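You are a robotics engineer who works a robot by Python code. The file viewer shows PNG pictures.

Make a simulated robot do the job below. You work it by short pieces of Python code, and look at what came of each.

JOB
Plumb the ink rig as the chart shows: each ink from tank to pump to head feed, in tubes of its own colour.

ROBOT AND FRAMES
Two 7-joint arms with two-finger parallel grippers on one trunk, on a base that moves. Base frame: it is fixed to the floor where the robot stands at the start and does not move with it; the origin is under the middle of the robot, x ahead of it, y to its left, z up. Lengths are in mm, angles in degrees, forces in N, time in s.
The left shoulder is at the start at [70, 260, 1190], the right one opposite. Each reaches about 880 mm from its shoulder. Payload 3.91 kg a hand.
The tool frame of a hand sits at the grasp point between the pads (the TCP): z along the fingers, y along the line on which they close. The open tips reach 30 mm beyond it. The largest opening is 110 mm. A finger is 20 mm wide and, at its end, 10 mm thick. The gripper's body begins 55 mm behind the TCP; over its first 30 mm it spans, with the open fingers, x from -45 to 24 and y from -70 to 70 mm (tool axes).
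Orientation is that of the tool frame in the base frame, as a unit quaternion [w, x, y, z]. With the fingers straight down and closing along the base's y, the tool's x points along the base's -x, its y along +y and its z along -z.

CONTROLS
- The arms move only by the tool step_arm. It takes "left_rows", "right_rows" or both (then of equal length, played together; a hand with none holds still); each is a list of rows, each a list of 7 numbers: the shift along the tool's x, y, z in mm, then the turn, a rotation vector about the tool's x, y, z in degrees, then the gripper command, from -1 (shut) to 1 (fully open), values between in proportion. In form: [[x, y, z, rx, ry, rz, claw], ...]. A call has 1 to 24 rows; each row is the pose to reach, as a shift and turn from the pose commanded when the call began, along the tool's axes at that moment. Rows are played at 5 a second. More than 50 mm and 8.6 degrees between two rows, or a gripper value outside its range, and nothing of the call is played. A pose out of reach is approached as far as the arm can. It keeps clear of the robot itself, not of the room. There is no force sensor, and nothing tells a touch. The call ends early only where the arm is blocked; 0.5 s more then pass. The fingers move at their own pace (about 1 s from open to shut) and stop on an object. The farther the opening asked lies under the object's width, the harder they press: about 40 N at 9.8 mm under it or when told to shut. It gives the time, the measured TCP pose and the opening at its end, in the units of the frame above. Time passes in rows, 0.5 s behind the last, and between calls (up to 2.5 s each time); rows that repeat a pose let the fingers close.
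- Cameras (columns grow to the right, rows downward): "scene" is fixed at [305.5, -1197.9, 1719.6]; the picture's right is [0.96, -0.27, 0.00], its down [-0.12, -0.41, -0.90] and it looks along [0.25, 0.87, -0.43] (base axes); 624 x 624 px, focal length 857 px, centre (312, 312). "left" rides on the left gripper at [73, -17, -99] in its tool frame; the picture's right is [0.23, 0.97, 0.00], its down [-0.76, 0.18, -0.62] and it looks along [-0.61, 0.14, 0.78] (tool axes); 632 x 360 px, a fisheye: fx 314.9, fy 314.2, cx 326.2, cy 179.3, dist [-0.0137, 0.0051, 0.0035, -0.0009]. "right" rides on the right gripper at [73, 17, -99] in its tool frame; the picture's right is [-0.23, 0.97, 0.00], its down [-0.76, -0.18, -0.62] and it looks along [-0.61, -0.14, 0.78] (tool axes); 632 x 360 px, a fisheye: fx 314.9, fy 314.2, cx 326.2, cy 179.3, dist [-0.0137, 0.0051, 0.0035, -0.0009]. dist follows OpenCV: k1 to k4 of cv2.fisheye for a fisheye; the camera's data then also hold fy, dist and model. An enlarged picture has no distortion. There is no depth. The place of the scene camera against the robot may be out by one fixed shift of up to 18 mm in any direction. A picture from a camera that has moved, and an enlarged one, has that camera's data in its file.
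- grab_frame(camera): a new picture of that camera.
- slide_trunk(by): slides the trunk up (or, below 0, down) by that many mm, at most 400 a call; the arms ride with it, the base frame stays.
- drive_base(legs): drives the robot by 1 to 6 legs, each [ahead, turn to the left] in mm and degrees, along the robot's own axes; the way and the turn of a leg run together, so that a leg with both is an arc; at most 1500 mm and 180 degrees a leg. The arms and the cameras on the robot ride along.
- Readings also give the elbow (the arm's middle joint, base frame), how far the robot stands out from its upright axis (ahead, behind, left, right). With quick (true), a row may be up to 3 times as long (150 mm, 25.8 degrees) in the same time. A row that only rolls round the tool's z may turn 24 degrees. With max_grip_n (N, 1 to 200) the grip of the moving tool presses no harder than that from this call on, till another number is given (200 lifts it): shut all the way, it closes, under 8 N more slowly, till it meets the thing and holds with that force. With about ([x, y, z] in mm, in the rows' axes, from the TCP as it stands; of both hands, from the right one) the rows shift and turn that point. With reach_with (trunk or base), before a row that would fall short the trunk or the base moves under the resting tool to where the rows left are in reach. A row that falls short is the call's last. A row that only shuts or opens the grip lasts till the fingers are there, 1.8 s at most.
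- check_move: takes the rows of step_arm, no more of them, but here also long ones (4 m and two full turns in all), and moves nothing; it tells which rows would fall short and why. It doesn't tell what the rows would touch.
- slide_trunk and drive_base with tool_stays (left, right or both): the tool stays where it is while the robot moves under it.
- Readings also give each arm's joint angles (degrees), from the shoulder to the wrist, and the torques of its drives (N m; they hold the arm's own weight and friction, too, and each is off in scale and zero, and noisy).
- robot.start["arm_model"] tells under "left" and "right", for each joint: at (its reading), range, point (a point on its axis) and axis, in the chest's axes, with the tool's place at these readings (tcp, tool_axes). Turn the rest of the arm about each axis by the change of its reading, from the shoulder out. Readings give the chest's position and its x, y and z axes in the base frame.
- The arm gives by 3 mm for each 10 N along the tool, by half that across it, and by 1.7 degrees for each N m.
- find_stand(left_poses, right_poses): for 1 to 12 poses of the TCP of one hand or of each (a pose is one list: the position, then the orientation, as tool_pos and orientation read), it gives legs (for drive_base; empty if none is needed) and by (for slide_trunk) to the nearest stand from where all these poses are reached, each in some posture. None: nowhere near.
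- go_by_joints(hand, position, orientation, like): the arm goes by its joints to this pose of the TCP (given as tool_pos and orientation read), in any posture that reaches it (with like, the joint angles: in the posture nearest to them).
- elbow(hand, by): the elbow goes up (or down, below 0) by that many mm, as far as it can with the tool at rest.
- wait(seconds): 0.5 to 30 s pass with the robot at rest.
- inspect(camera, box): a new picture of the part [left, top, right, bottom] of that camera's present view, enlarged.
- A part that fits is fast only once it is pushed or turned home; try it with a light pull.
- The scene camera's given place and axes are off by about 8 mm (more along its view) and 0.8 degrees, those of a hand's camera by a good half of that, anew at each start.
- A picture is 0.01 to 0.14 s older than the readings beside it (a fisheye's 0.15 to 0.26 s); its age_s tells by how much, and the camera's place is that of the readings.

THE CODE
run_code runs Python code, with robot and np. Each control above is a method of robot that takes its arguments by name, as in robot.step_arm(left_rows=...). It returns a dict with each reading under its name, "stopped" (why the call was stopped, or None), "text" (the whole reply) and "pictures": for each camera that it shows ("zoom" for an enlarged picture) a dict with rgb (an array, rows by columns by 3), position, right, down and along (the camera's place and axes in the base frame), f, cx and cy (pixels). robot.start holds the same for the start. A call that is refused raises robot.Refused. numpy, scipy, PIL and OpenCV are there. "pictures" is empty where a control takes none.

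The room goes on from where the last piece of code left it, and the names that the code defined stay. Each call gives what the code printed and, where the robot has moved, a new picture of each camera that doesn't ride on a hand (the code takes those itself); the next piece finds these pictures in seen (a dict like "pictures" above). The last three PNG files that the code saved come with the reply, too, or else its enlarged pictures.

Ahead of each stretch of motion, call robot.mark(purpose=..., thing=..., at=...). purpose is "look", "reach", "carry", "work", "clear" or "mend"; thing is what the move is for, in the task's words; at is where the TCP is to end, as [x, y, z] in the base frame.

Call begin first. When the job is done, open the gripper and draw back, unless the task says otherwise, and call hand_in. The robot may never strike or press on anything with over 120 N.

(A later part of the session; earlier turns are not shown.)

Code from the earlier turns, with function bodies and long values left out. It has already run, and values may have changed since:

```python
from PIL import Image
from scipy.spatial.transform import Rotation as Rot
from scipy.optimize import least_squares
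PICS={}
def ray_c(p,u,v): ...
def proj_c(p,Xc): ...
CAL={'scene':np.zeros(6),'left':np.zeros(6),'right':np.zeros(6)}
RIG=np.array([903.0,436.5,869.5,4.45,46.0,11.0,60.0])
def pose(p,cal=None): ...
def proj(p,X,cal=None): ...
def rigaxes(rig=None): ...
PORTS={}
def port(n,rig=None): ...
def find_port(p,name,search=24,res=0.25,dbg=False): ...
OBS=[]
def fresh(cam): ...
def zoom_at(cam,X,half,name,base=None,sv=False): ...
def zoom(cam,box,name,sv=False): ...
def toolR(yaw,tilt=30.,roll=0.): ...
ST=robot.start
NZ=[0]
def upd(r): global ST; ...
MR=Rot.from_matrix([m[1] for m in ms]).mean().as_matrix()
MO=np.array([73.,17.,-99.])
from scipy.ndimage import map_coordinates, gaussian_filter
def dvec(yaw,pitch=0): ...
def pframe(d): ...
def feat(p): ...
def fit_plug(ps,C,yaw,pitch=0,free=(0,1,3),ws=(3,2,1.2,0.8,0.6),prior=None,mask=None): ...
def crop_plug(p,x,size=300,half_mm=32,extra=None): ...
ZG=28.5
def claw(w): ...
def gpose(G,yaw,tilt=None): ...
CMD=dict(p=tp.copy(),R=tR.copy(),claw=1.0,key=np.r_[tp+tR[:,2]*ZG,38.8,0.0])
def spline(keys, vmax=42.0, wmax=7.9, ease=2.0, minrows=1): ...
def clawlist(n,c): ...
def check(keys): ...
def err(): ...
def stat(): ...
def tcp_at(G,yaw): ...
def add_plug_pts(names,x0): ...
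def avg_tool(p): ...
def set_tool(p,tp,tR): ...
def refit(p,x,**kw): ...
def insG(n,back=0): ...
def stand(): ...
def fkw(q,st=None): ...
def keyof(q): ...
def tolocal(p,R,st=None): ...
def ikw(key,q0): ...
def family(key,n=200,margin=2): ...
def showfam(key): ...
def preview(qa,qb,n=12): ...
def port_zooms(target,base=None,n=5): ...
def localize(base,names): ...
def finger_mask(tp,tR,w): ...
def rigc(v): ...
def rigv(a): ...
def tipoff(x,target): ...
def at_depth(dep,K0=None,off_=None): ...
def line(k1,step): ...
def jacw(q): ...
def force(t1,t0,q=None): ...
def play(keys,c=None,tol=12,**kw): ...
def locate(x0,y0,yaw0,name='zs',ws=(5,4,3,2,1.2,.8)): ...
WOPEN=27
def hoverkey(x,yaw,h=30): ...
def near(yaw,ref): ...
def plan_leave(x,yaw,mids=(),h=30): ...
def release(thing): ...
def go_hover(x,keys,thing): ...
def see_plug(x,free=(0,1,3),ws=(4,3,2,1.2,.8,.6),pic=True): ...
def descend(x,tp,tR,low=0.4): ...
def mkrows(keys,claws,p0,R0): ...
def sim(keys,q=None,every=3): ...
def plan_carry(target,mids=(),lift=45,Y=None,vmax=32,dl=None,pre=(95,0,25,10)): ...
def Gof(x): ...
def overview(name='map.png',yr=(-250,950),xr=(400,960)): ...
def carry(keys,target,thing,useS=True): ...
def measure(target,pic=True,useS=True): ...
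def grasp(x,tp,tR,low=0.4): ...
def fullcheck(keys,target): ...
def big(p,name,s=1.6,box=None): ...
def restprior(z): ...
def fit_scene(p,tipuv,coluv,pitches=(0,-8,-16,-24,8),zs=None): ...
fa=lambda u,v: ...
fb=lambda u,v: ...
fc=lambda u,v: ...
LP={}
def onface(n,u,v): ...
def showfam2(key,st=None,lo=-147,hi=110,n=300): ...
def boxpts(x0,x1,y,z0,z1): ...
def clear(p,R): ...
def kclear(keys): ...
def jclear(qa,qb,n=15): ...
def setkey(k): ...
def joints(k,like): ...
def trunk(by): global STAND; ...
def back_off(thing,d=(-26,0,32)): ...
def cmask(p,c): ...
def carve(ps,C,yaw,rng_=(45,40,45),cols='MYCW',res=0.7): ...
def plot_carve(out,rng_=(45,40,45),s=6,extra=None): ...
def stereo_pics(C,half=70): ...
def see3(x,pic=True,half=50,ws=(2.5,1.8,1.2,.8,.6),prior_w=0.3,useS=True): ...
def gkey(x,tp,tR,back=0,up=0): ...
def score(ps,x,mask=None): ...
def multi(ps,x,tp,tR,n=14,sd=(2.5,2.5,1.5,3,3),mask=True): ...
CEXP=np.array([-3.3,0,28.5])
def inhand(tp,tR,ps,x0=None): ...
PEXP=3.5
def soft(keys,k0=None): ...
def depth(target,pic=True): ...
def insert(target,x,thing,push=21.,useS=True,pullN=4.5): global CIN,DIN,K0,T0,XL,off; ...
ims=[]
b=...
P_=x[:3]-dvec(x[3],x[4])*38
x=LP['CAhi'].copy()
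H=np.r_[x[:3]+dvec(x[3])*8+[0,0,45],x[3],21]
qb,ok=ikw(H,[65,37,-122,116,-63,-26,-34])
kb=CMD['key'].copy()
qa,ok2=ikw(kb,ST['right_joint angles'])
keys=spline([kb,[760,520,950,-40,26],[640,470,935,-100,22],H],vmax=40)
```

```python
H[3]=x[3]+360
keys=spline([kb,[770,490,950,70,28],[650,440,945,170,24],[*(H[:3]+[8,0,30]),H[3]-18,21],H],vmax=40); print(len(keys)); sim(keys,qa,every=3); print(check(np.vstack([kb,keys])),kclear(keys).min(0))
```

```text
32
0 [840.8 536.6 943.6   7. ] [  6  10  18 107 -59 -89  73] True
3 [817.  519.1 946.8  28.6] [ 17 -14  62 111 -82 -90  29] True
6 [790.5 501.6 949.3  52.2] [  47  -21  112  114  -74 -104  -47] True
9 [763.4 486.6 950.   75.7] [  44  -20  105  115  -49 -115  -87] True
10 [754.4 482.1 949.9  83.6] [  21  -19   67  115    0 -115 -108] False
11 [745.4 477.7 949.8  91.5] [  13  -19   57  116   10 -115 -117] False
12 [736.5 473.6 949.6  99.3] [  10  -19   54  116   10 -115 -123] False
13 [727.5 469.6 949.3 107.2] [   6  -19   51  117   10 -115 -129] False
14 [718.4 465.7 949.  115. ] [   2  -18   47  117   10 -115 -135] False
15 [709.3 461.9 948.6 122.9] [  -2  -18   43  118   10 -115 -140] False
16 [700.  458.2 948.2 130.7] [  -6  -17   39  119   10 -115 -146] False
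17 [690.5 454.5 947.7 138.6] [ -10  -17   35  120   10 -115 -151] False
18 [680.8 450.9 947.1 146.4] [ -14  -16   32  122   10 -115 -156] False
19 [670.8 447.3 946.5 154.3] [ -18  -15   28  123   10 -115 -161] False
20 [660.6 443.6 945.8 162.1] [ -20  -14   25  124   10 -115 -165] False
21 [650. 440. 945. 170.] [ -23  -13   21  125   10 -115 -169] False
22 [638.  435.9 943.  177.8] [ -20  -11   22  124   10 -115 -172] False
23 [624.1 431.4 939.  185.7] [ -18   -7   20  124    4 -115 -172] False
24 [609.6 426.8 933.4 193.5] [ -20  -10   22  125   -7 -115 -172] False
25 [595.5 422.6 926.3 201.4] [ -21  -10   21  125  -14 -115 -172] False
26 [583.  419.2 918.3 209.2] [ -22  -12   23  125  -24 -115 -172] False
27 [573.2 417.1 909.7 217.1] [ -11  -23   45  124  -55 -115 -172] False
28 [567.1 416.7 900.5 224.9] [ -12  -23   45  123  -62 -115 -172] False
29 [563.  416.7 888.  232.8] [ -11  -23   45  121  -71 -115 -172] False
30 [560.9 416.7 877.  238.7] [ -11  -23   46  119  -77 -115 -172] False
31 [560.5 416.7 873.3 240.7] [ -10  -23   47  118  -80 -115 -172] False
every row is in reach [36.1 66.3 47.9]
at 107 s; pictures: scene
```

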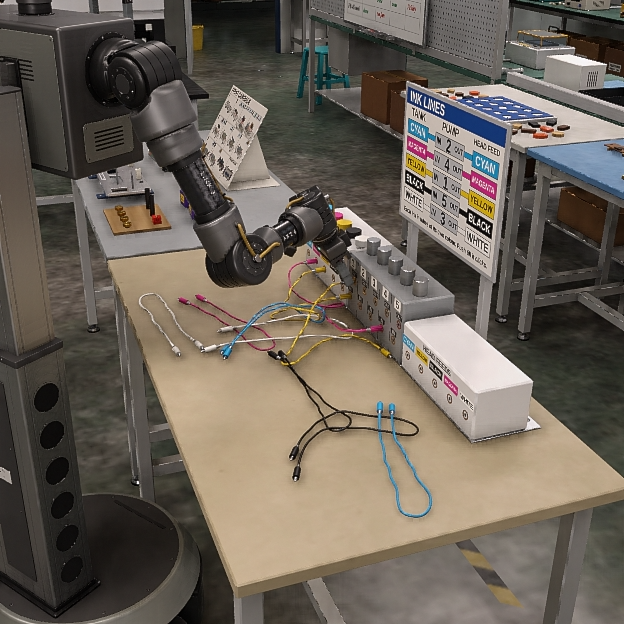

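```python
for km,lk in [(np.r_[720,470,950,85,28],[30,65,-75,115,-15,-30,65]),(np.r_[690,450,950,120,26],[40,65,-90,110,-25,-15,45])]:
    qm,ok=ikw(km,lk); print(qm,ok); preview(qa,qm,6); print(jclear(qa,qm).min(0))
    keys=spline([km,[620,430,935,185,24],[*(H[:3]+[8,0,28]),H[3]-18,21],H],vmax=40); print(len(keys)); sim(keys,qm,every=4)
```

```text
[ 30.4  78.5 -77.1 119.8 -23.6 -19.1  61.1] True
   [843.  538.3 943.3   5.   -3.8   0. ] cam [ 708.6  543.6 1030.9] wrist [ 746.9  529.8 1139.3]
   [ 874.9  613.6 1003.2   25.7    9.2   -1. ] cam [ 732.   565.4 1058.2] wrist [ 748.9  556.8 1172.5]
   [ 857.1  654.9 1021.6   47.1   14.2   -6.1] cam [ 734.   559.9 1061.4] wrist [ 738.5  557.6 1177.1]
   [ 817.   643.1 1001.8   65.7   11.3   -9.6] cam [ 727.5  518.  1047.7] wrist [ 728.7  525.3 1163.3]
   [771.1 575.6 968.5  78.4   4.5  -7.5] cam [ 715.6  439.6 1033.1] wrist [ 722.1  459.5 1147. ]
   [720. 470. 950.  85.  -2.   0.] cam [ 691.2  335.9 1033.4] wrist [ 711.1  367.8 1142.9]
[  0.6 134.6 117.1]
22
0 [718.6 469.2 950.   86.9] [ 31  79 -77 119 -24 -18  60] True
4 [694.  456.9 948.5 116.2] [ 36  77 -77 115 -38  -4  36] True
8 [662.7 444.4 944.  147.3] [ 42  72 -79 113 -55   0  13] True
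12 [627.7 432.4 936.8 178.5] [ 47  64 -83 115 -69  -5  -6] True
16 [583.  419.3 916.4 209.5] [ 47  55 -90 120 -78 -18 -19] True
20 [560.9 416.7 876.7 238.7] [ 45  44 -97 117 -84 -29 -35] True
21 [560.5 416.7 873.3 240.7] [ 45  44 -97 116 -84 -30 -36] True
[ 47.4  77.5 -90.5 115.7 -37.7  -4.   34.7] True
   [843.  538.3 943.3   5.   -3.8   0. ] cam [ 708.6  543.6 1030.9] wrist [ 746.9  529.8 1139.3]
   [ 871.6  649.2 1016.7   36.4   10.8   -3.9] cam [ 736.8  577.7 1066.7] wrist [ 749.1  575.  1181.8]
   [ 839.7  701.6 1035.    67.5   13.   -13.8] cam [ 748.6  575.3 1074. ] wrist [ 740.3  582.9 1189.2]
   [ 792.3  675.9 1004.9   92.5    5.3  -18.3] cam [ 757.9  529.5 1061.1] wrist [ 738.4  548.1 1173.7]
   [746.7 580.2 964.7 110.   -2.8 -12.3] cam [ 761.6  441.8 1044.6] wrist [ 743.1  472.5 1154.8]
   [690. 450. 950. 120.  -4.   0.] cam [ 741.8  326.3 1038.1] wrist [ 737.9  367.1 1146.4]
[  3.1 134.6 117.1]
18
0 [688.3 449.5 950.  121.9] [ 48  77 -91 116 -39  -3  33] True
4 [660.1 441.1 946.2 150.2] [ 53  72 -92 114 -52   0  12] True
8 [625.6 431.5 936.8 180.4] [ 56  64 -96 116 -64  -4  -6] True
12 [581.5 419.1 915.1 210.5] [  55   54 -102  121  -71  -17  -18] True
16 [560.9 416.7 876.6 238.8] [  52   43 -108  118  -76  -27  -34] True
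17 [560.5 416.7 873.3 240.7] [  52   42 -108  117  -76  -28  -35] True
at 107 s; pictures: none, as the robot has not moved
```

```python
kb2=np.r_[765,495,945,5,34]; k0=CMD['key'].copy()
keys0=spline([k0,kb,kb2],vmax=36); qa2=sim(keys0,every=2); print(check(keys0))
for km,lk in [(np.r_[690,450,950,120,26],[40,65,-90,110,-25,-15,45]),(np.r_[625,440,945,180,24],[60,60,-105,116,-60,-4,-6])]:
    qm,ok=ikw(km,lk); print(qm,ok); preview(qa2,qm,6); print(jclear(qa2,qm).min(0))
```

```text
0 [864.9 540.5 918.7   5. ] [  7  20   5  99 -48 -82  79] True
2 [819.5 530.7 944.3   5. ] [  2  10  16 111 -56 -90  76] True
4 [771.5 499.9 945.    5. ] [ -8  29  -3 122 -53 -85 101] True
5 [765. 495. 945.   5.] [ -7  35 -10 123 -52 -84 108] True
every row is in reach
[ 47.4  77.5 -90.5 115.7 -37.7  -4.   34.7] True
   [765. 495. 945.   5.   4.  -0.] cam [ 620.   499.4 1013.7] wrist [ 643.3  484.3 1126.2]
   [755.5 571.5 951.4  36.    3.7  -1.7] cam [ 627.9  502.6 1020.3] wrist [ 654.2  504.6 1133.1]
   [734.5 595.1 948.5  63.7   1.2  -5. ] cam [ 651.   479.7 1022.4] wrist [ 669.7  501.  1134.7]
   [717.1 572.4 941.3  87.1  -3.2  -6.1] cam [ 685.2  439.4 1025.3] wrist [ 692.1  475.  1135.3]
   [704.9 518.  939.6 106.   -6.   -3.7] cam [ 719.6  386.8 1030.9] wrist [ 717.7  429.1 1138.8]
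   [690. 450. 950. 120.  -4.   0.] cam [ 741.8  326.3 1038.1] wrist [ 737.9  367.1 1146.4]
[107.7 128.2 111. ]
[  62.7   63.  -103.6  117.3  -61.1   -3.6   -2.6] True
   [765. 495. 945.   5.   4.  -0.] cam [ 620.   499.4 1013.7] wrist [ 643.3  484.3 1126.2]
   [733.  601.9 952.7  48.4   3.   -5.4] cam [ 620.1  511.2 1021.9] wrist [ 640.8  524.5 1135. ]
   [686.2 637.  948.2  88.5  -2.4 -12. ] cam [ 649.7  502.1 1027.2] wrist [ 644.2  536.6 1137.6]
   [651.4 607.2 935.  124.4 -10.6 -12.2] cam [ 693.3  486.8 1032.4] wrist [ 659.4  523.8 1136.8]
   [635.1 533.  929.6 156.  -13.3  -5.5] cam [ 732.5  462.5 1036. ] wrist [ 685.1  490.2 1138. ]
   [625. 440. 945. 180.  -6.  -0.] cam [ 754.9  423.  1037.7] wrist [ 713.9  440.1 1144.6]
[113.9 119.4 101.6]
at 107 s; pictures: scene
```

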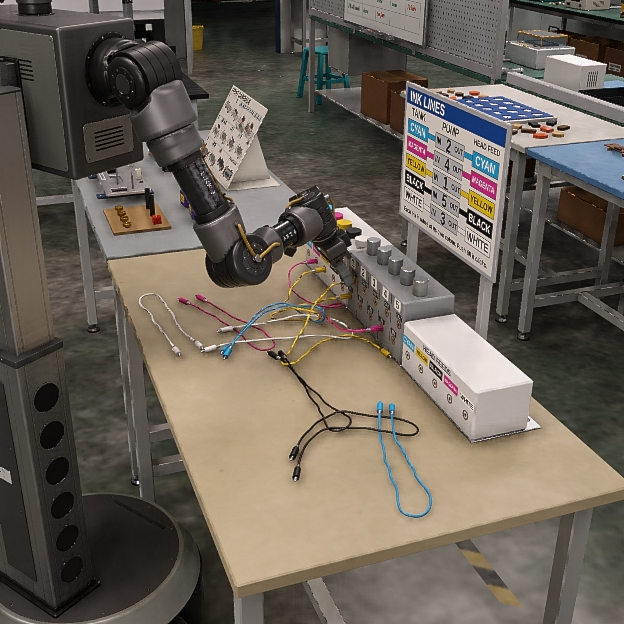

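```python
def sim(keys,q=None,every=3):
    q=np.array(ST['right_joint angles'] if q is None else q,float); allok=True; global SIMOK,SIMQ
    SIMQ=[]
    for i,k in enumerate(keys):
        q,ok=ikw(k,q); allok&=ok; SIMQ.append(q)
        if every and (i%every==0 or i==len(keys)-1): print(i,k[:4],np.round(q).astype(int),ok)
    SIMOK=allok; return q
keys=spline([k0,kb,[770,490,945,6,33],[715,435,940,40,30],[640,420,935,140,25],[*(H[:3]+[8,0,26]),H[3]-20,21],H],vmax=40); print(len(keys)); sim(keys,every=4); c=check(keys); print(SIMOK,c,kclear(keys)[3:].min(0))
if SIMOK and c.startswith('every'):
    release('second yellow tube in pump 1 OUT')
    robot.mark(purpose='reach',thing='cyan tube, first plug',at=tcp_at(x[:3],x[3])); play(soft(keys),np.linspace(claw(WOPEN),claw(19),len(keys)+1)**1*np.r_[np.ones(len(keys)+1)]); stat()
    p,zs,tp,tR,base=stereo_pics(x[:3],60); x=multi([p,zs],x,tp,tR,n=6,sd=(1.5,1.5,1,2,2)); big(base,'a.png',1.6)
```

```text
36
0 [864.2 540.4 919.8   5. ] [  7  20   5  99 -48 -82  79] True
4 [754.1 474.8 944.5   9.1] [-13  35  -4 125 -50 -79 102] True
8 [715.1 435.  940.   39.9] [-31  54  -5 128 -30 -51  76] True
12 [687.3 427.3 938.3  70.8] [-35  64  -4 125 -34 -30  58] True
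16 [666.6 423.  937.3 101.7] [-25  69 -11 120 -45 -15  38] True
20 [645.8 420.5 935.6 132.6] [ -7  67 -22 117 -64  -9  18] True
24 [618.3 418.6 930.2 163.4] [  8  61 -32 116 -83 -12   0] True
28 [587.8 417.1 916.5 194.3] [ 28  58 -63 119 -84 -18 -14] True
32 [566.3 416.7 895.1 225.2] [ 43  49 -89 119 -84 -25 -27] True
35 [560.5 416.7 873.3 240.7] [ 45  44 -97 116 -84 -30 -36] True
True every row is in reach [98.8 66.3 47.9]
t 117.0 q [52.3, 42.4, -108.1, 117.4, -76.7, -27.5, -34.8] elbow [753.9, 343.8, 1235.5] w 18.5 err [0.2, -1.0, 2.0] [-0.04, 0.09, 0.07]
ports [] 0 [0. 0. 0.]
0.077 [ 564.2  421.6  829.4 -119.5   -9.4] in tool [22.4 -0.1 69.2]
0.077 [ 564.2  421.6  829.4 -119.5   -9.4] in tool [22.4 -0.1 69.2]
0.077 [ 564.2  421.6  829.4 -119.5   -9.4] in tool [22.4 -0.1 69.2]
at 117 s; pictures: scene, t.png, a.png
```

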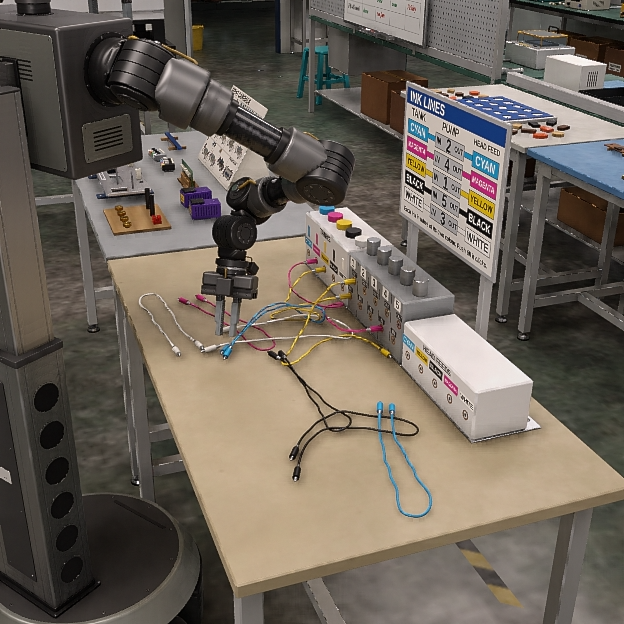

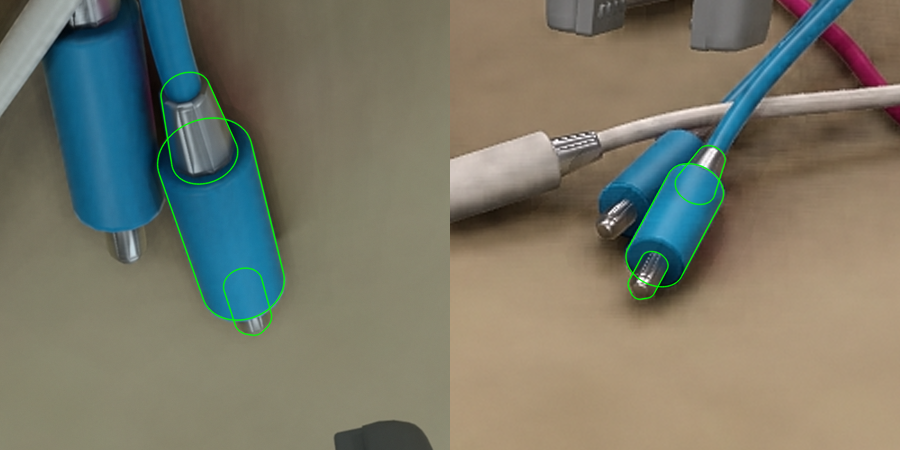

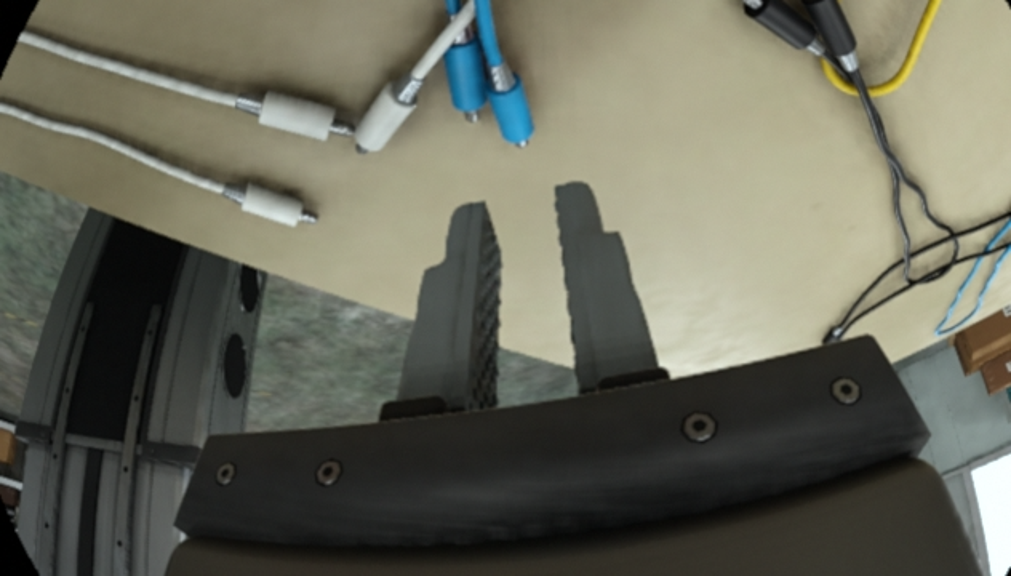

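```python
def slide_on(x,tp,tR,ahead=19,deep=2.5,lat=0.0):
    kf=gkey(x,tp,tR,0,-deep); dh=dvec(x[3]); kf[:3]+=pframe(dh)[:,1]*lat; ka=kf.copy(); ka[:3]+=dh*ahead
    keys=spline([CMD['key'],ka+[0,0,9,0,0],ka],vmax=16,ease=1.5); ks=[ka+(kf-ka)*a for a in (0.25,0.55,0.85,1.0)]
    play(soft(list(keys)+ks)); stat()
xC=x.copy(); slide_on(x,tp,tR)
p,zs,tp,tR,base=stereo_pics(x[:3],60); x=multi([p,zs],xC,tp,tR,n=8,sd=(2,2,1,2,2))
```

```text
t 119.2 q [50.0, 39.5, -111.4, 106.6, -68.0, -27.8, -43.7] elbow [746.4, 357.6, 1219.8] w 18.5 err [0.6, -0.7, 0.3] [-0.06, 0.18, 0.13]
ports [] 0 [0. 0. 0.]
0.117 [ 564.3  423.9  828.1 -120.3   -4.9] in tool [-0.1 -1.  26. ]
0.118 [ 564.3  423.9  828.1 -120.3   -4.9] in tool [-0.1 -1.  26. ]
0.118 [ 564.3  423.9  828.1 -120.3   -4.9] in tool [-0.1 -1.  26. ]
at 119 s; pictures: scene, t.png
```

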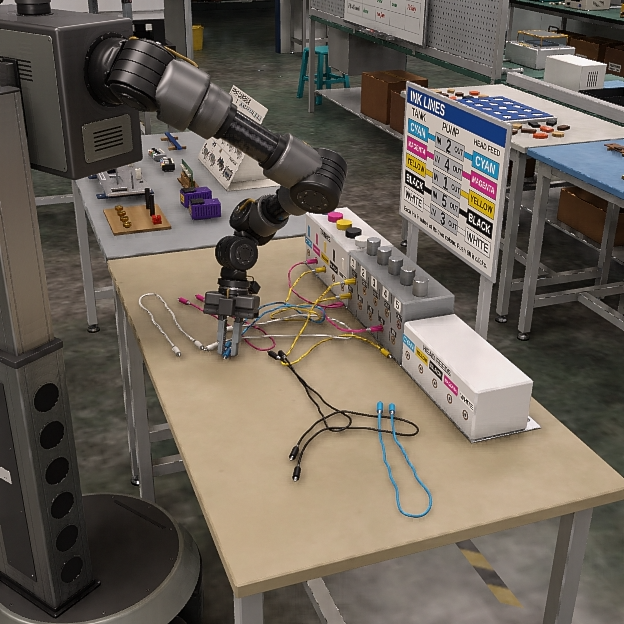

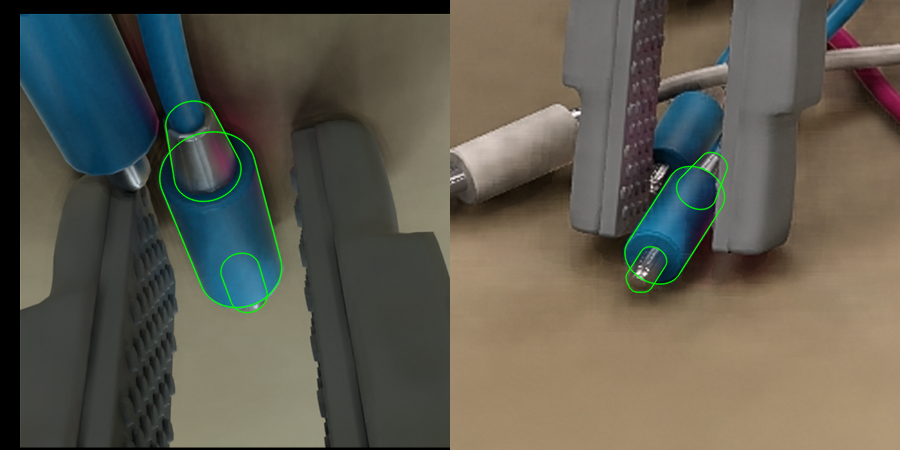

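```python
k=CMD['key'].copy(); k[:3]+=-dvec(k[3])*3.2+[0,0,0.3]-CMD['R'][:,1]*0.7; k[4]=24.5
play(soft([k])); p,zs,tp,tR,base=stereo_pics(x[:3],60); x=multi([p,zs],x,tp,tR,n=4,sd=(1,1,1,2,2))
def front_gap(x,tp,tR): return 12.5-((tp+tR@[-10,0,30])-x[:3])@dvec(x[3],x[4])
print('gap',front_gap(x,tp,tR))
def expect(x,tp,tR):
    global CEXP,PEXP
    CEXP=(x[:3]-tp)@tR; d=dvec(x[3],x[4])@tR; PEXP=float(np.degrees(np.arctan2(-d[0],d[2]))-60); print('CEXP',CEXP,'PEXP %.1f'%PEXP)
if front_gap(x,tp,tR)>3:
    expect(x,tp,tR); play([CMD['key']],-1.0); stat(); zoom_at('right',x[:3],55,'hand',sv=True)
```

```text
ports [] 0 [0. 0. 0.]
0.27 [ 564.   421.6  829.2 -121.    -3.7] in tool [-7.7  0.  27.6]
0.271 [ 564.   421.6  829.2 -121.    -3.7] in tool [-7.7  0.  27.6]
0.272 [ 564.   421.6  829.2 -121.    -3.6] in tool [-7.7  0.  27.6]
gap 9.344832520004475
CEXP [-7.7  0.  27.6] PEXP 2.0
t 121.0 q [50.7, 37.0, -111.2, 103.4, -70.9, -23.6, -42.9] elbow [744.3, 373.8, 1213.4] w 11.0 err [1.8, 0.7, 0.1] [0.11, -0.36, 0.2]
at 121 s; pictures: scene, t.png, hand.png
```

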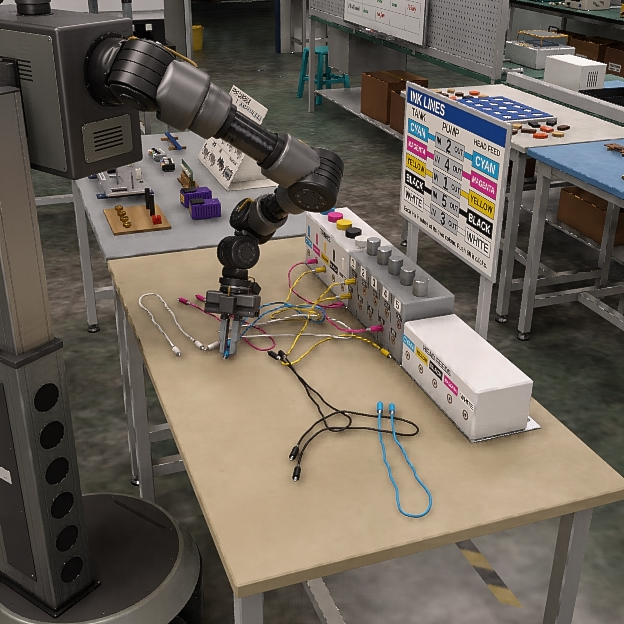

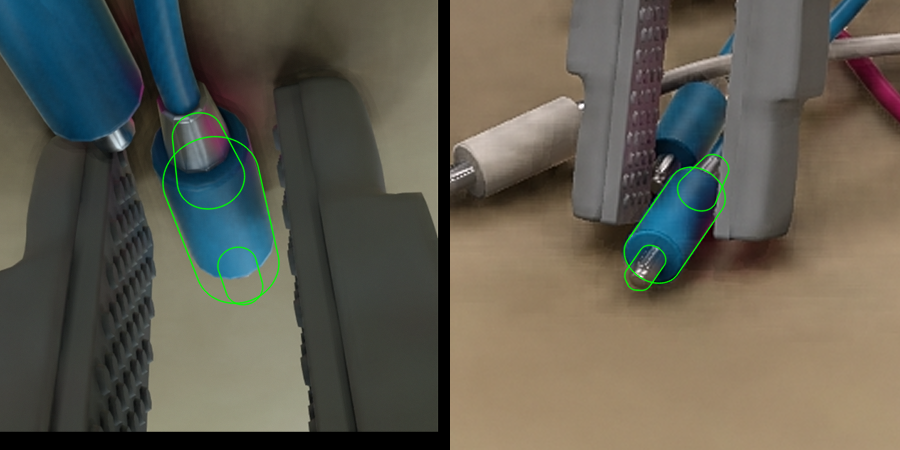

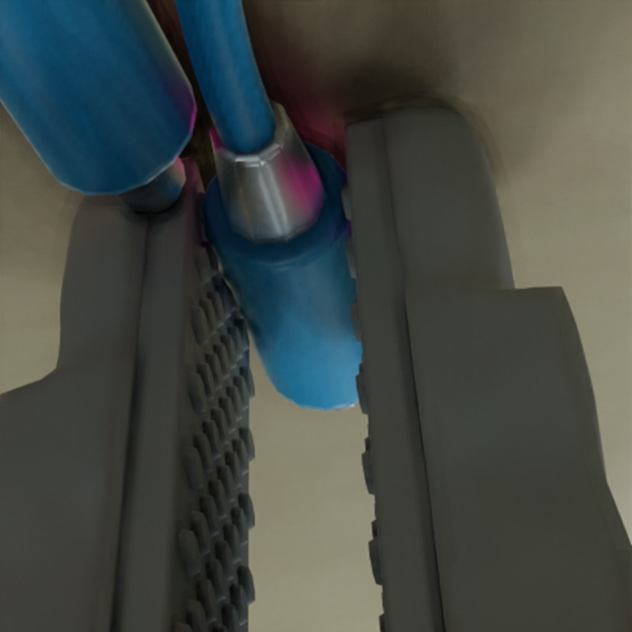

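```python
CEXP=np.array([-3.5,0,27.5]); PEXP=1.0
base=fresh('right'); tp,tR=avg_tool(base); p=zoom_at('right',tp+tR@[-1,0,29],42,'hand',base); set_tool(p,tp,tR)
x,e,k=inhand(tp,tR,[p]); print(e,k,front_gap(x,tp,tR)); expect(x,tp,tR); Image.fromarray(crop_plug(p,x,400,17)).save('t.png')
def plan_carry(target,mids=(),lift=45,Y=None,vmax=32,tilt=None,first=None,high=False):
    k0=CMD['key']; Y=RIG[3] if Y is None else Y; sg=np.sign(k0[3]-Y); tl=30-PEXP if tilt is None else tilt
    if abs(tl-30)<1.0: tl=30.
    R=toolR(Y,tl); dl=R@(CEXP*[1,0,1]-[0,0,ZG])-rigaxes()[0]*1.5+rigv([0,0.5,0.3])
    k1=k0.copy(); k1[2]+=lift; k1[3]-=sg*min(5,abs(k0[3]-Y)*0.1); nxt=np.array(mids[0][:3]) if len(mids) else insG(target,95); v=nxt-k0[:3]; v[2]=0; k1[:3]+=v/np.linalg.norm(v)*10 if first is None else first
    last=np.array(mids[-1][:3]) if len(mids) else k0[:3]; side=np.clip(rigc(last-port(target))[1]*0.08,-14,14); dy=sg*min(10,abs(k0[3]-Y)*0.2)
    if high: tail=[[*(insG(target,75)+rigv([0,side*0.7,50])-dl),Y+dy*0.7,tl],[*(insG(target,32)+rigv([0,0,24])-dl),Y,tl],[*(insG(target,24)-dl),Y,tl]]
    else: tail=[[*(insG(target,95)+rigv([0,side,25])-dl),Y+dy,tl],[*(insG(target,50)-dl),Y,tl],[*(insG(target,24)-dl),Y,tl]]
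    return np.array(soft(spline([k0,k1,*mids,*tail],vmax=vmax)))
def fullcheck(keys,target):
    kk=np.vstack([keys,np.r_[keys[-1][:3]+rigaxes()[0]*36,keys[-1][3:]]]); sim(kk,every=0); Q=np.array(SIMQ)
    print(len(keys),'rows; sim',SIMOK,'end',np.round(Q[-2]).astype(int),np.round(Q[-1]).astype(int),'clear',kclear(keys)[2:].min(0)); c=check(kk); print(c); return c.startswith('every')
keys=plan_carry('TC',[[590,560,925,185,28],[660,740,930,95,30]],lift=55,first=dvec(CMD['key'][3])*4); ok=fullcheck(keys,'TC'); sim(keys,every=4)
```

```text
0.044500750174916864 19 5.340592986286241
CEXP [-3.1 -0.2 27.7] PEXP 2.8
36 rows; sim True end [ 51   1 -66  37 -37 -57 121] [ 55  -3 -66  21 -31 -48 112] clear [29.3 53.9 36.6]
every row is in reach
0 [565.  425.9 833.1 240.1] [  51   38 -111  105  -71  -23  -42] True
4 [570.1 462.1 908.2 218.4] [  58   43 -104  115  -75  -12  -19] True
8 [588.4 553.6 924.6 187.6] [ 59  43 -96 107 -69  -1   1] True
12 [608.9 623.9 927.7 156.8] [ 55  44 -88 104 -60  -3  24] True
16 [632.8 687.2 929.4 126. ] [ 50  43 -82 104 -51 -14  48] True
20 [659.9 739.8 930.   95.1] [ 47  38 -78 105 -45 -32  73] True
24 [685.7 780.2 923.6  64.3] [ 45  29 -74  99 -49 -52 100] True
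28 [718.1 814.7 905.4  33.5] [ 43  16 -66  82 -57 -66 124] True
32 [790.1 846.2 863.5   5.2] [ 49   3 -66  46 -40 -63 125] True
35 [821.1 849.2 862.9   5. ] [ 51   1 -66  37 -37 -57 121] True
at 121 s; pictures: scene, t.png
```

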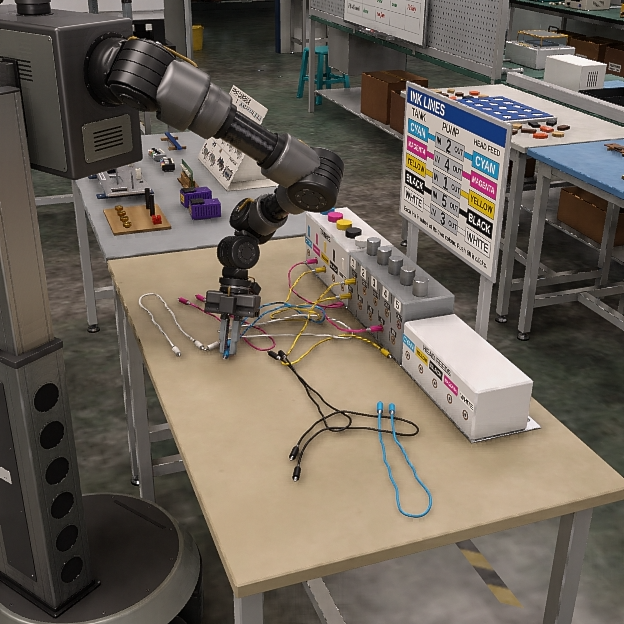

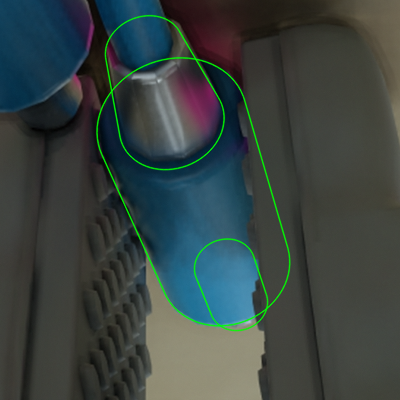

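```python
robot.mark(purpose='carry',thing='cyan tube to cyan tank',at=tcp_at(insG('TC'),RIG[3]))
play(keys[:21]); stat(); big(zoom_at('scene',[680,600,850],85,'heap'),'t0.png',1.5); print(check(keys[21:]))
```

```text
t 125.7 q [48.5, 38.4, -80.7, 104.5, -43.7, -31.4, 73.5] elbow [748.6, 365.5, 1219.3] w 11.0 err [0.3, 3.3, -2.2] [0.11, 0.19, 0.11]
every row is in reach
at 126 s; pictures: scene, t0.png
```

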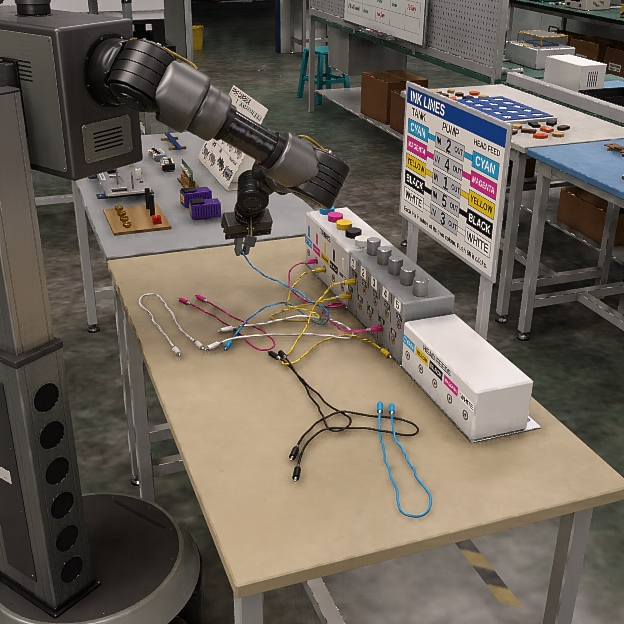

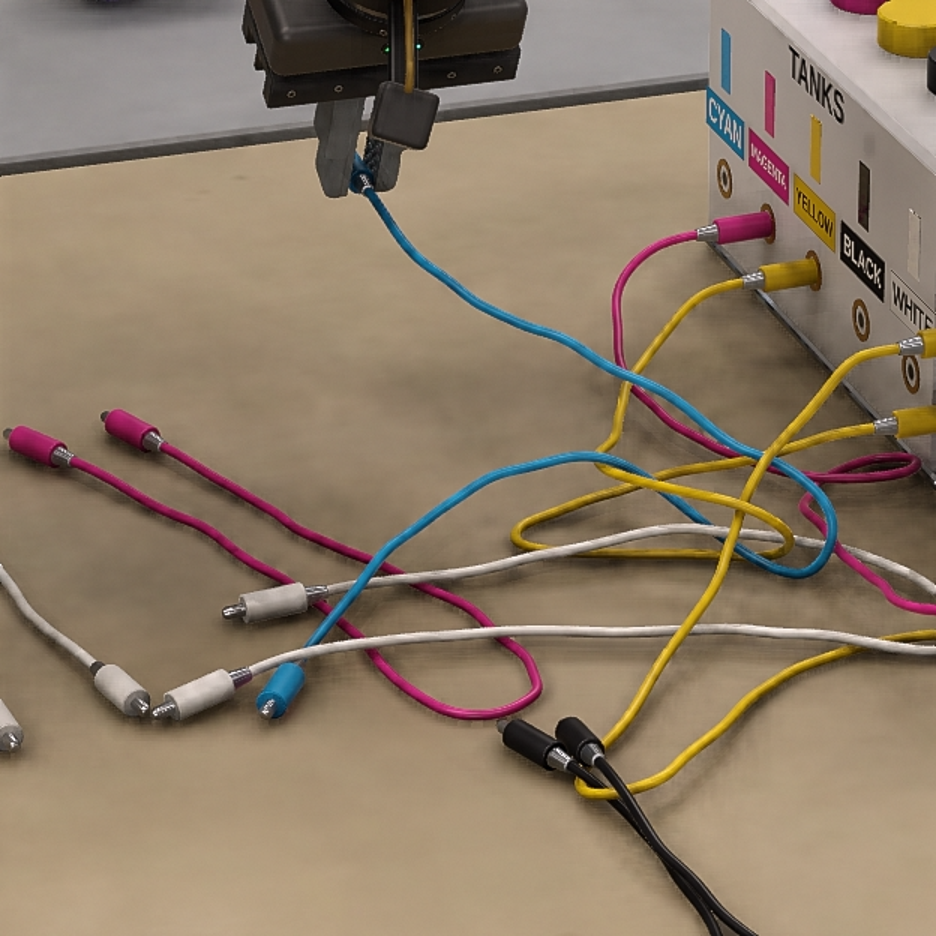

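```python
x=carry(keys[21:],'TC','cyan tube to cyan tank')
```

```text
t 129.2 q [52.1, 1.1, -67.9, 36.7, -37.7, -55.7, 122.5] elbow [653.8, 588.3, 1201.8] w 11.0 err [0.4, -1.9, -2.4] [-0.05, 0.09, 0.05]
ports ['I2', 'I3', 'TK', 'TW'] max 0.9 corr [ 0.18  0.48  0.71 -0.01 -0.03 -0.18] tool-cmd [ 0.16 -0.75 -1.75]
hand C in tool [-3.05 -0.23 27.92] yaw -0.07 pitch -1.49 tip-port [-13.92  -1.56  -2.93] 0.04 20
both C in tool [-2.86 -0.   27.18] yaw 1.1 pitch -0.0 tip-port [-14.42  -0.87  -1.77] 0.06 51
at 129 s; pictures: scene, t.png
```

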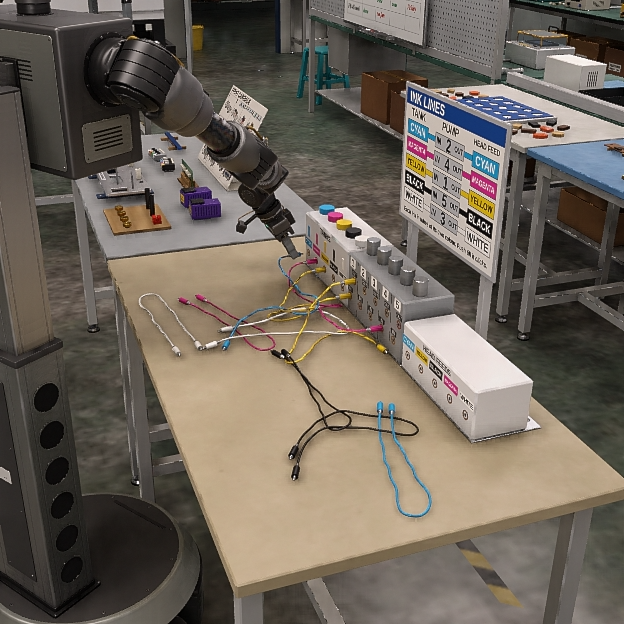

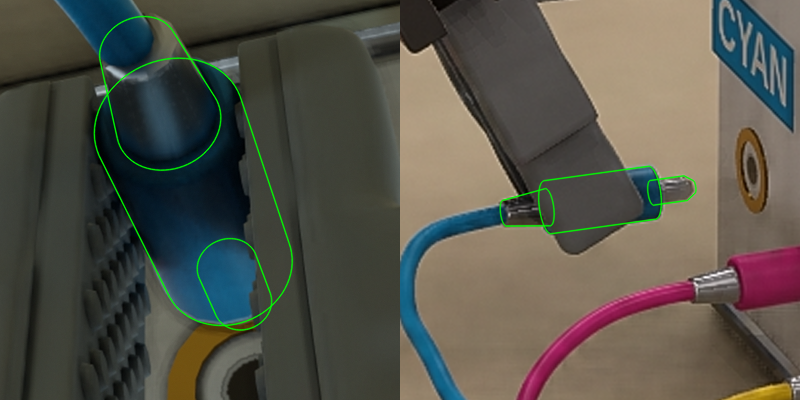

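```python
RING=dict(r=10.0,t=1.0)
def goldf(p):
    if 'gold' not in p:
        f=gaussian_filter(np.asarray(p['rgb']).astype(np.float32),(0.8,0.8,0)); s=f.sum(2)+15
        p['gold']=(f[...,0]-f[...,2])/s; p['gb']=(f[...,1]-f[...,2])/s
    return p['gold']
def ring_obs(p,name,tp=None,tR=None,w=2.0,upper=False):
    nx,ny,nz=rigaxes(); O=port(name); o=pose(p)[0]; a=np.linspace(0,2*np.pi,60,endpoint=False); E=np.cos(a)[:,None]*ny+np.sin(a)[:,None]*nz
    X=O+E*RING['r']-nx*RING['t']*((E@(o-O))<0)[:,None]; keep=np.ones(60,bool)
    if upper: keep&=(E@(o-O))/np.linalg.norm(np.cross(o-O,nx))>-0.1
    if tp is not None:
        for rr in (-2,2.5):
            A=(X+E*rr-tp)@tR; bb=(o-tp)@tR; Q=A[:,None]+np.linspace(0,1,240)[None,:,None]*(bb-A)[:,None]; ay=np.abs(Q[...,1]); wd=ST['right_width']
            keep&=~((np.abs(Q[...,0])<11)&(Q[...,2]<31)&(ay>wd/2-1)&(ay<wd/2+np.where(Q[...,2]>11,11.5,19))).any(1)
    H,W=p['rgb'].shape[:2]; t=np.linspace(-2.4,w+1,49); UV=proj(p,X[:,None]+t[None,:,None]*E[:,None]); keep&=((UV>1)&(UV<[W-1,H-1])).all((1,2))
    if ((O-o)@pose(p)[1])[2]<10 or not keep.any(): return []
    g=map_coordinates(goldf(p),[UV[...,1]-0.5,UV[...,0]-0.5],order=1,mode='nearest'); gb=map_coordinates(p['gb'],[UV[...,1]-0.5,UV[...,0]-0.5],order=1,mode='nearest'); out=[]
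    for i in np.where(keep)[0]:
        hi=g[i].max(); lo=g[i,-4:].mean(); j=g[i].argmax()
        if hi<0.28 or not -0.08<lo<0.12 or gb[i,j]<0.08: continue
        m=(hi+lo)/2; js=np.where((g[i,:-1]>=m)&(g[i,1:]<m))[0]
        if len(js)!=1: continue
        j=js[0]; tt=t[j]+(g[i,j]-m)/(g[i,j]-g[i,j+1])*(t[1]-t[0])
        if abs(tt)>w: continue
        u0=proj(p,X[i]+E[i]*tt); T=np.cross(nx,E[i]); tg=proj(p,X[i]+E[i]*tt+T*0.5)-u0; n=np.array([tg[1],-tg[0]])/np.linalg.norm(tg)
        ppm=np.linalg.norm(proj(p,X[i]+pose(p)[1][:,0])-proj(p,X[i])); out.append((p,X[i],u0,n,ppm,tt,a[i]))
    return out
FILLED={'TM','I4','I1','TY','O1'}
# calibrate the ring's outline on earlier close pictures
rows=[]
for grp in [['p15'],['p17'],['p12'],['p13']]+[['p%d'%i] for i in range(NZ[0]-30,NZ[0]+1)]:
    n=grp[0]
    if n not in PICS: continue
    for nn,k,uv in OBS:
        if nn!=n: continue
        p=dict(PICS[n]); p.pop('gold',None); o,R=pose(p); d=R@ray_c(p,*uv); nx=rigaxes()[0]; Xh=o+d*((RIG[:3]-o)@nx)/(d@nx)
        if np.linalg.norm(Xh-o)>260: continue
        p['position']=np.array(p['position'])+port(k)-Xh; ob=ring_obs(p,k); v=(pose(p)[0]-port(k)); v=rigc(v); v=v[1:]/-v[0]
        for _,X,u0,n_,ppm,tt,a in ob: rows.append((tt,np.array([np.cos(a),np.sin(a)])@v))
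rows=np.array(rows); print(len(rows))
for lo,hi in [(-2,-1),(-1,-.6),(-.6,-.3),(-.3,0),(0,.3),(.3,.6),(.6,1),(1,2)]:
    m=(rows[:,1]>lo)&(rows[:,1]<=hi); print(lo,hi,m.sum(),np.round(np.median(rows[m,0]),2),np.round(rows[m,0].std(),2))
```

```text
1320
-2 -1 20 -1.01 0.05
-1 -0.6 311 -0.82 0.13
-0.6 -0.3 180 -0.6 0.1
-0.3 0 149 -0.42 0.1
0 0.3 149 -0.28 0.08
0.3 0.6 180 -0.26 0.08
0.6 1 311 -0.18 0.09
1 2 20 -0.12 0.04
at 129 s; pictures: none, as the robot has not moved
```

```python
import inspect as _i
RING.update(r=9.68,t=0.5)
_port=port
def port_zooms(target,base=None,n=5):
    base=base or fresh('right'); H,W=base['rgb'].shape[:2]; o,R=pose(base); names=[]; done=set(); tried=0
    for k in sorted(PORTS,key=lambda k:np.linalg.norm(port(k)-port(target))):
        if len(names)>=n+1 or tried>=n+4: break
        uv=proj(base,port(k)); v=(port(k)-o)@R
        if k in done or not(v[2]>0.4*np.linalg.norm(v) and 5<uv[0]<W-5 and 5<uv[1]<255): continue
        NZ[0]+=1; nm='p%d'%NZ[0]; p=zoom_at('right',port(k),44,nm,base); tried+=1
        global OBS
        g=[]
        for kk in PORTS:
            u=proj(p,port(kk))
            if 40<u[0]<592 and 40<u[1]<592 and ((port(kk)-o)@R)[2]>10:
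                done.add(kk); g.append(kk)
                if kk not in FILLED and kk!=target:
                    r=find_port(p,kk,5)
                    if r is not None: OBS.append((nm,kk,r[0]))
        p['ports']=g; names.append(nm)
    return base,names
def localize(base,names):
    tp,tR=avg_tool(base); ob=[(PICS[n],k,ray_c(PICS[n],*uv)) for n,k,uv in OBS[-60:] if n in names]; c=CAL['right']; Rc=Rot.from_rotvec(np.radians(c[3:])).as_matrix(); rg=[]
    def cam(x):
        R1=Rot.from_rotvec(np.radians(x[3:])).as_matrix()@tR; R=R1@MR; return tp+x[:3]+R1@MO+R@c[:3],R@Rc,R1
    def f(x):
        o,R,R1=cam(x); r=[]
        for p,k,d in ob:
            v=(port(k)-o)@R; r+=list((v-d*(v@d))/np.hypot(0.1,np.linalg.norm(v)*0.0004))
        for p,X,U,N,ppm,wt in rg: r+=list(((proj_c(p,(X-o)@R)-U)*N).sum(1)/ppm*wt)
        return np.r_[r,x[:3]/0.8,x[3:]/0.12]
    x=np.zeros(6)
    if ob: x=least_squares(f,x,loss='cauchy',f_scale=2.5).x
    for w in (2.6,1.0):
        R1=cam(x)[2]; rg=[]; used={}
        for n in names:
            p=PICS[n]; set_tool(p,tp+x[:3],R1)
            for k in p.get('ports',[]):
                e=ring_obs(p,k,tp+x[:3],R1,w=w,upper=k in FILLED)
                if len(e)>=6:
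                    D=np.linalg.norm(port(k)-pose(p)[0]); used[k]=len(e)
                    rg.append((p,np.array([q[1] for q in e])+rigaxes()[0]*0.15,np.array([q[2] for q in e]),np.array([q[3] for q in e]),np.array([q[4] for q in e]),1/np.hypot(0.3,D*0.0015)))
        s=least_squares(f,x,loss='cauchy',f_scale=1.5); x=s.x
    for n in names:   # keep only light data of old pictures
        PICS[n].pop('gold',None); PICS[n].pop('gb',None)
    ks=sorted({k for p,k,d in ob}|set(used)); return tp+x[:3],cam(x)[2],x,ks,float(np.percentile(np.abs(s.fun[:-6]),90)) if len(s.fun)>6 else 0
x,tp,tR,xh=measure('TC')
```

```text
ports ['I1', 'I2', 'I3', 'O1', 'TC', 'TK', 'TM', 'TW', 'TY'] max 0.2 corr [-2.4   2.33  1.99  0.1   0.01  0.03] tool-cmd [-2.42  1.1  -0.47]
hand C in tool [-3.06 -0.22 27.93] yaw 0.14 pitch -1.5 tip-port [-16.33   0.7   -1.66] 0.04 20
both C in tool [-3.62 -0.31 28.9 ] yaw -1.01 pitch -2.36 tip-port [-15.4    0.16  -2.61] 0.13 46
at 129 s; pictures: t.png
```

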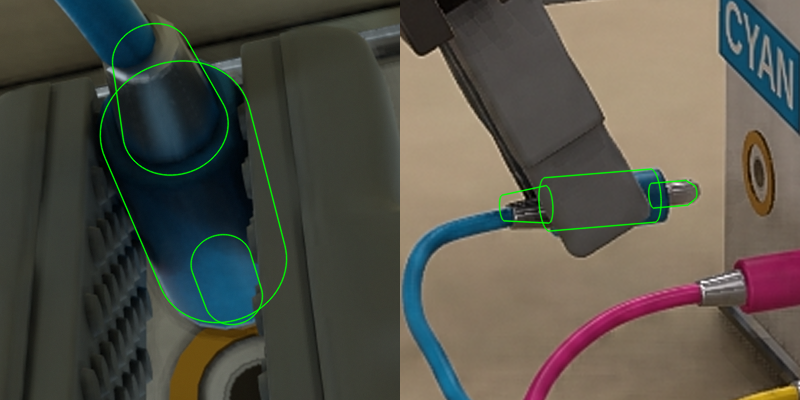

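```python
upd(robot.wait(seconds=0.6)); stat(); x,tp,tR,xh=measure('TC')
```

```text
t 129.8 q [52.1, 1.1, -67.9, 36.7, -37.7, -55.7, 122.5] elbow [653.8, 588.3, 1201.8] w 11.0 err [0.3, -1.6, -2.2] [-0.05, 0.09, 0.05]
ports ['I1', 'I2', 'I3', 'O1', 'TC', 'TK', 'TM', 'TW', 'TY'] max 0.2 corr [-1.25  1.84  1.44  0.09  0.02  0.04] tool-cmd [-1.36  0.89 -0.81]
hand C in tool [-3.02 -0.23 27.89] yaw 0.16 pitch -1.46 tip-port [-15.35   0.4   -1.97] 0.03 20
both C in tool [-4.02 -0.22 29.06] yaw 0.15 pitch -0.21 tip-port [-13.92   0.42  -2.07] 0.07 49
at 130 s; pictures: scene, t.png
```

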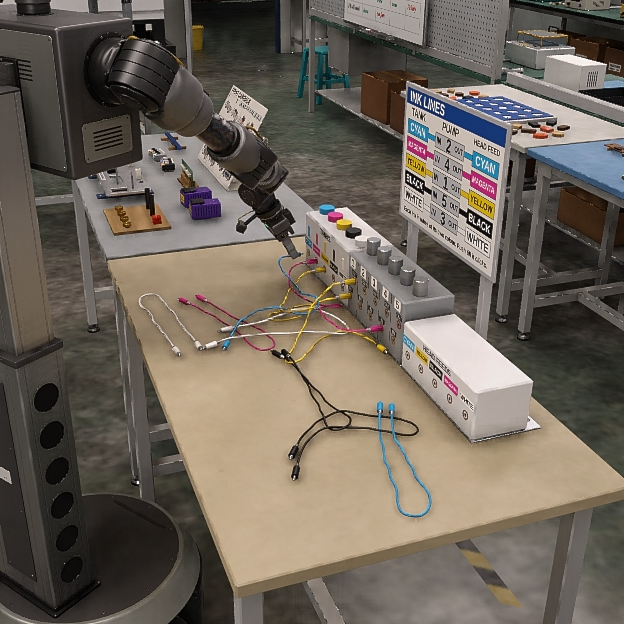

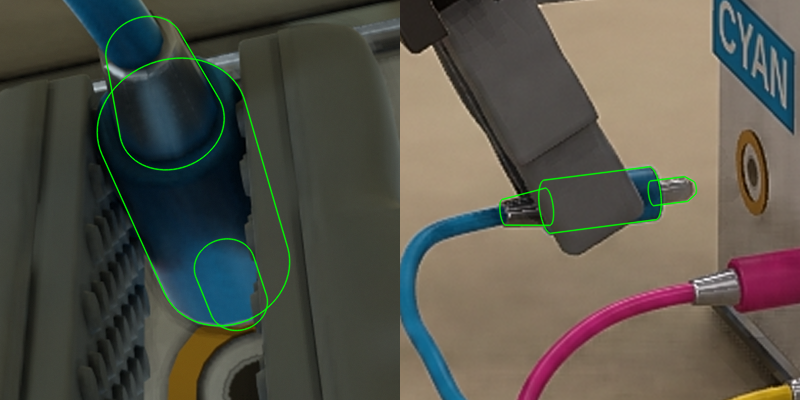

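```python
ok=insert('TC',x,'cyan tube into cyan tank'); print(ok)
if ok: FILLED.add('TC')
overview(); big(zoom('scene',[190,300,304,404],'hb'),'t1.png',2.0,(0,100,624,450))
```

```text
at mouth [-4.08, -0.52, 0.73] pitch -0.2 ['I1', 'I2', 'I3', 'O1', 'TC', 'TK', 'TM', 'TW', 'TY'] 0.2
t 132.6 q [55.1, -3.0, -65.6, 22.5, -33.7, -48.7, 113.6] elbow [643.0, 613.3, 1223.3] w 11.0 err [-10.7, -0.8, 0.3] [-0.57, 1.13, 0.06]
tip-port [10.75 -0.27 -0.42] pitch -1.29 | F [24.02  7.21 -2.19] ports 4 0.2
pull to 5.9
tip-port [10.41 -0.12 -0.02] pitch -0.14 | F [-5.   -0.82  3.5 ] ports 4 0.2
True
at 133 s; pictures: scene, t.png, map.png, t1.png
```

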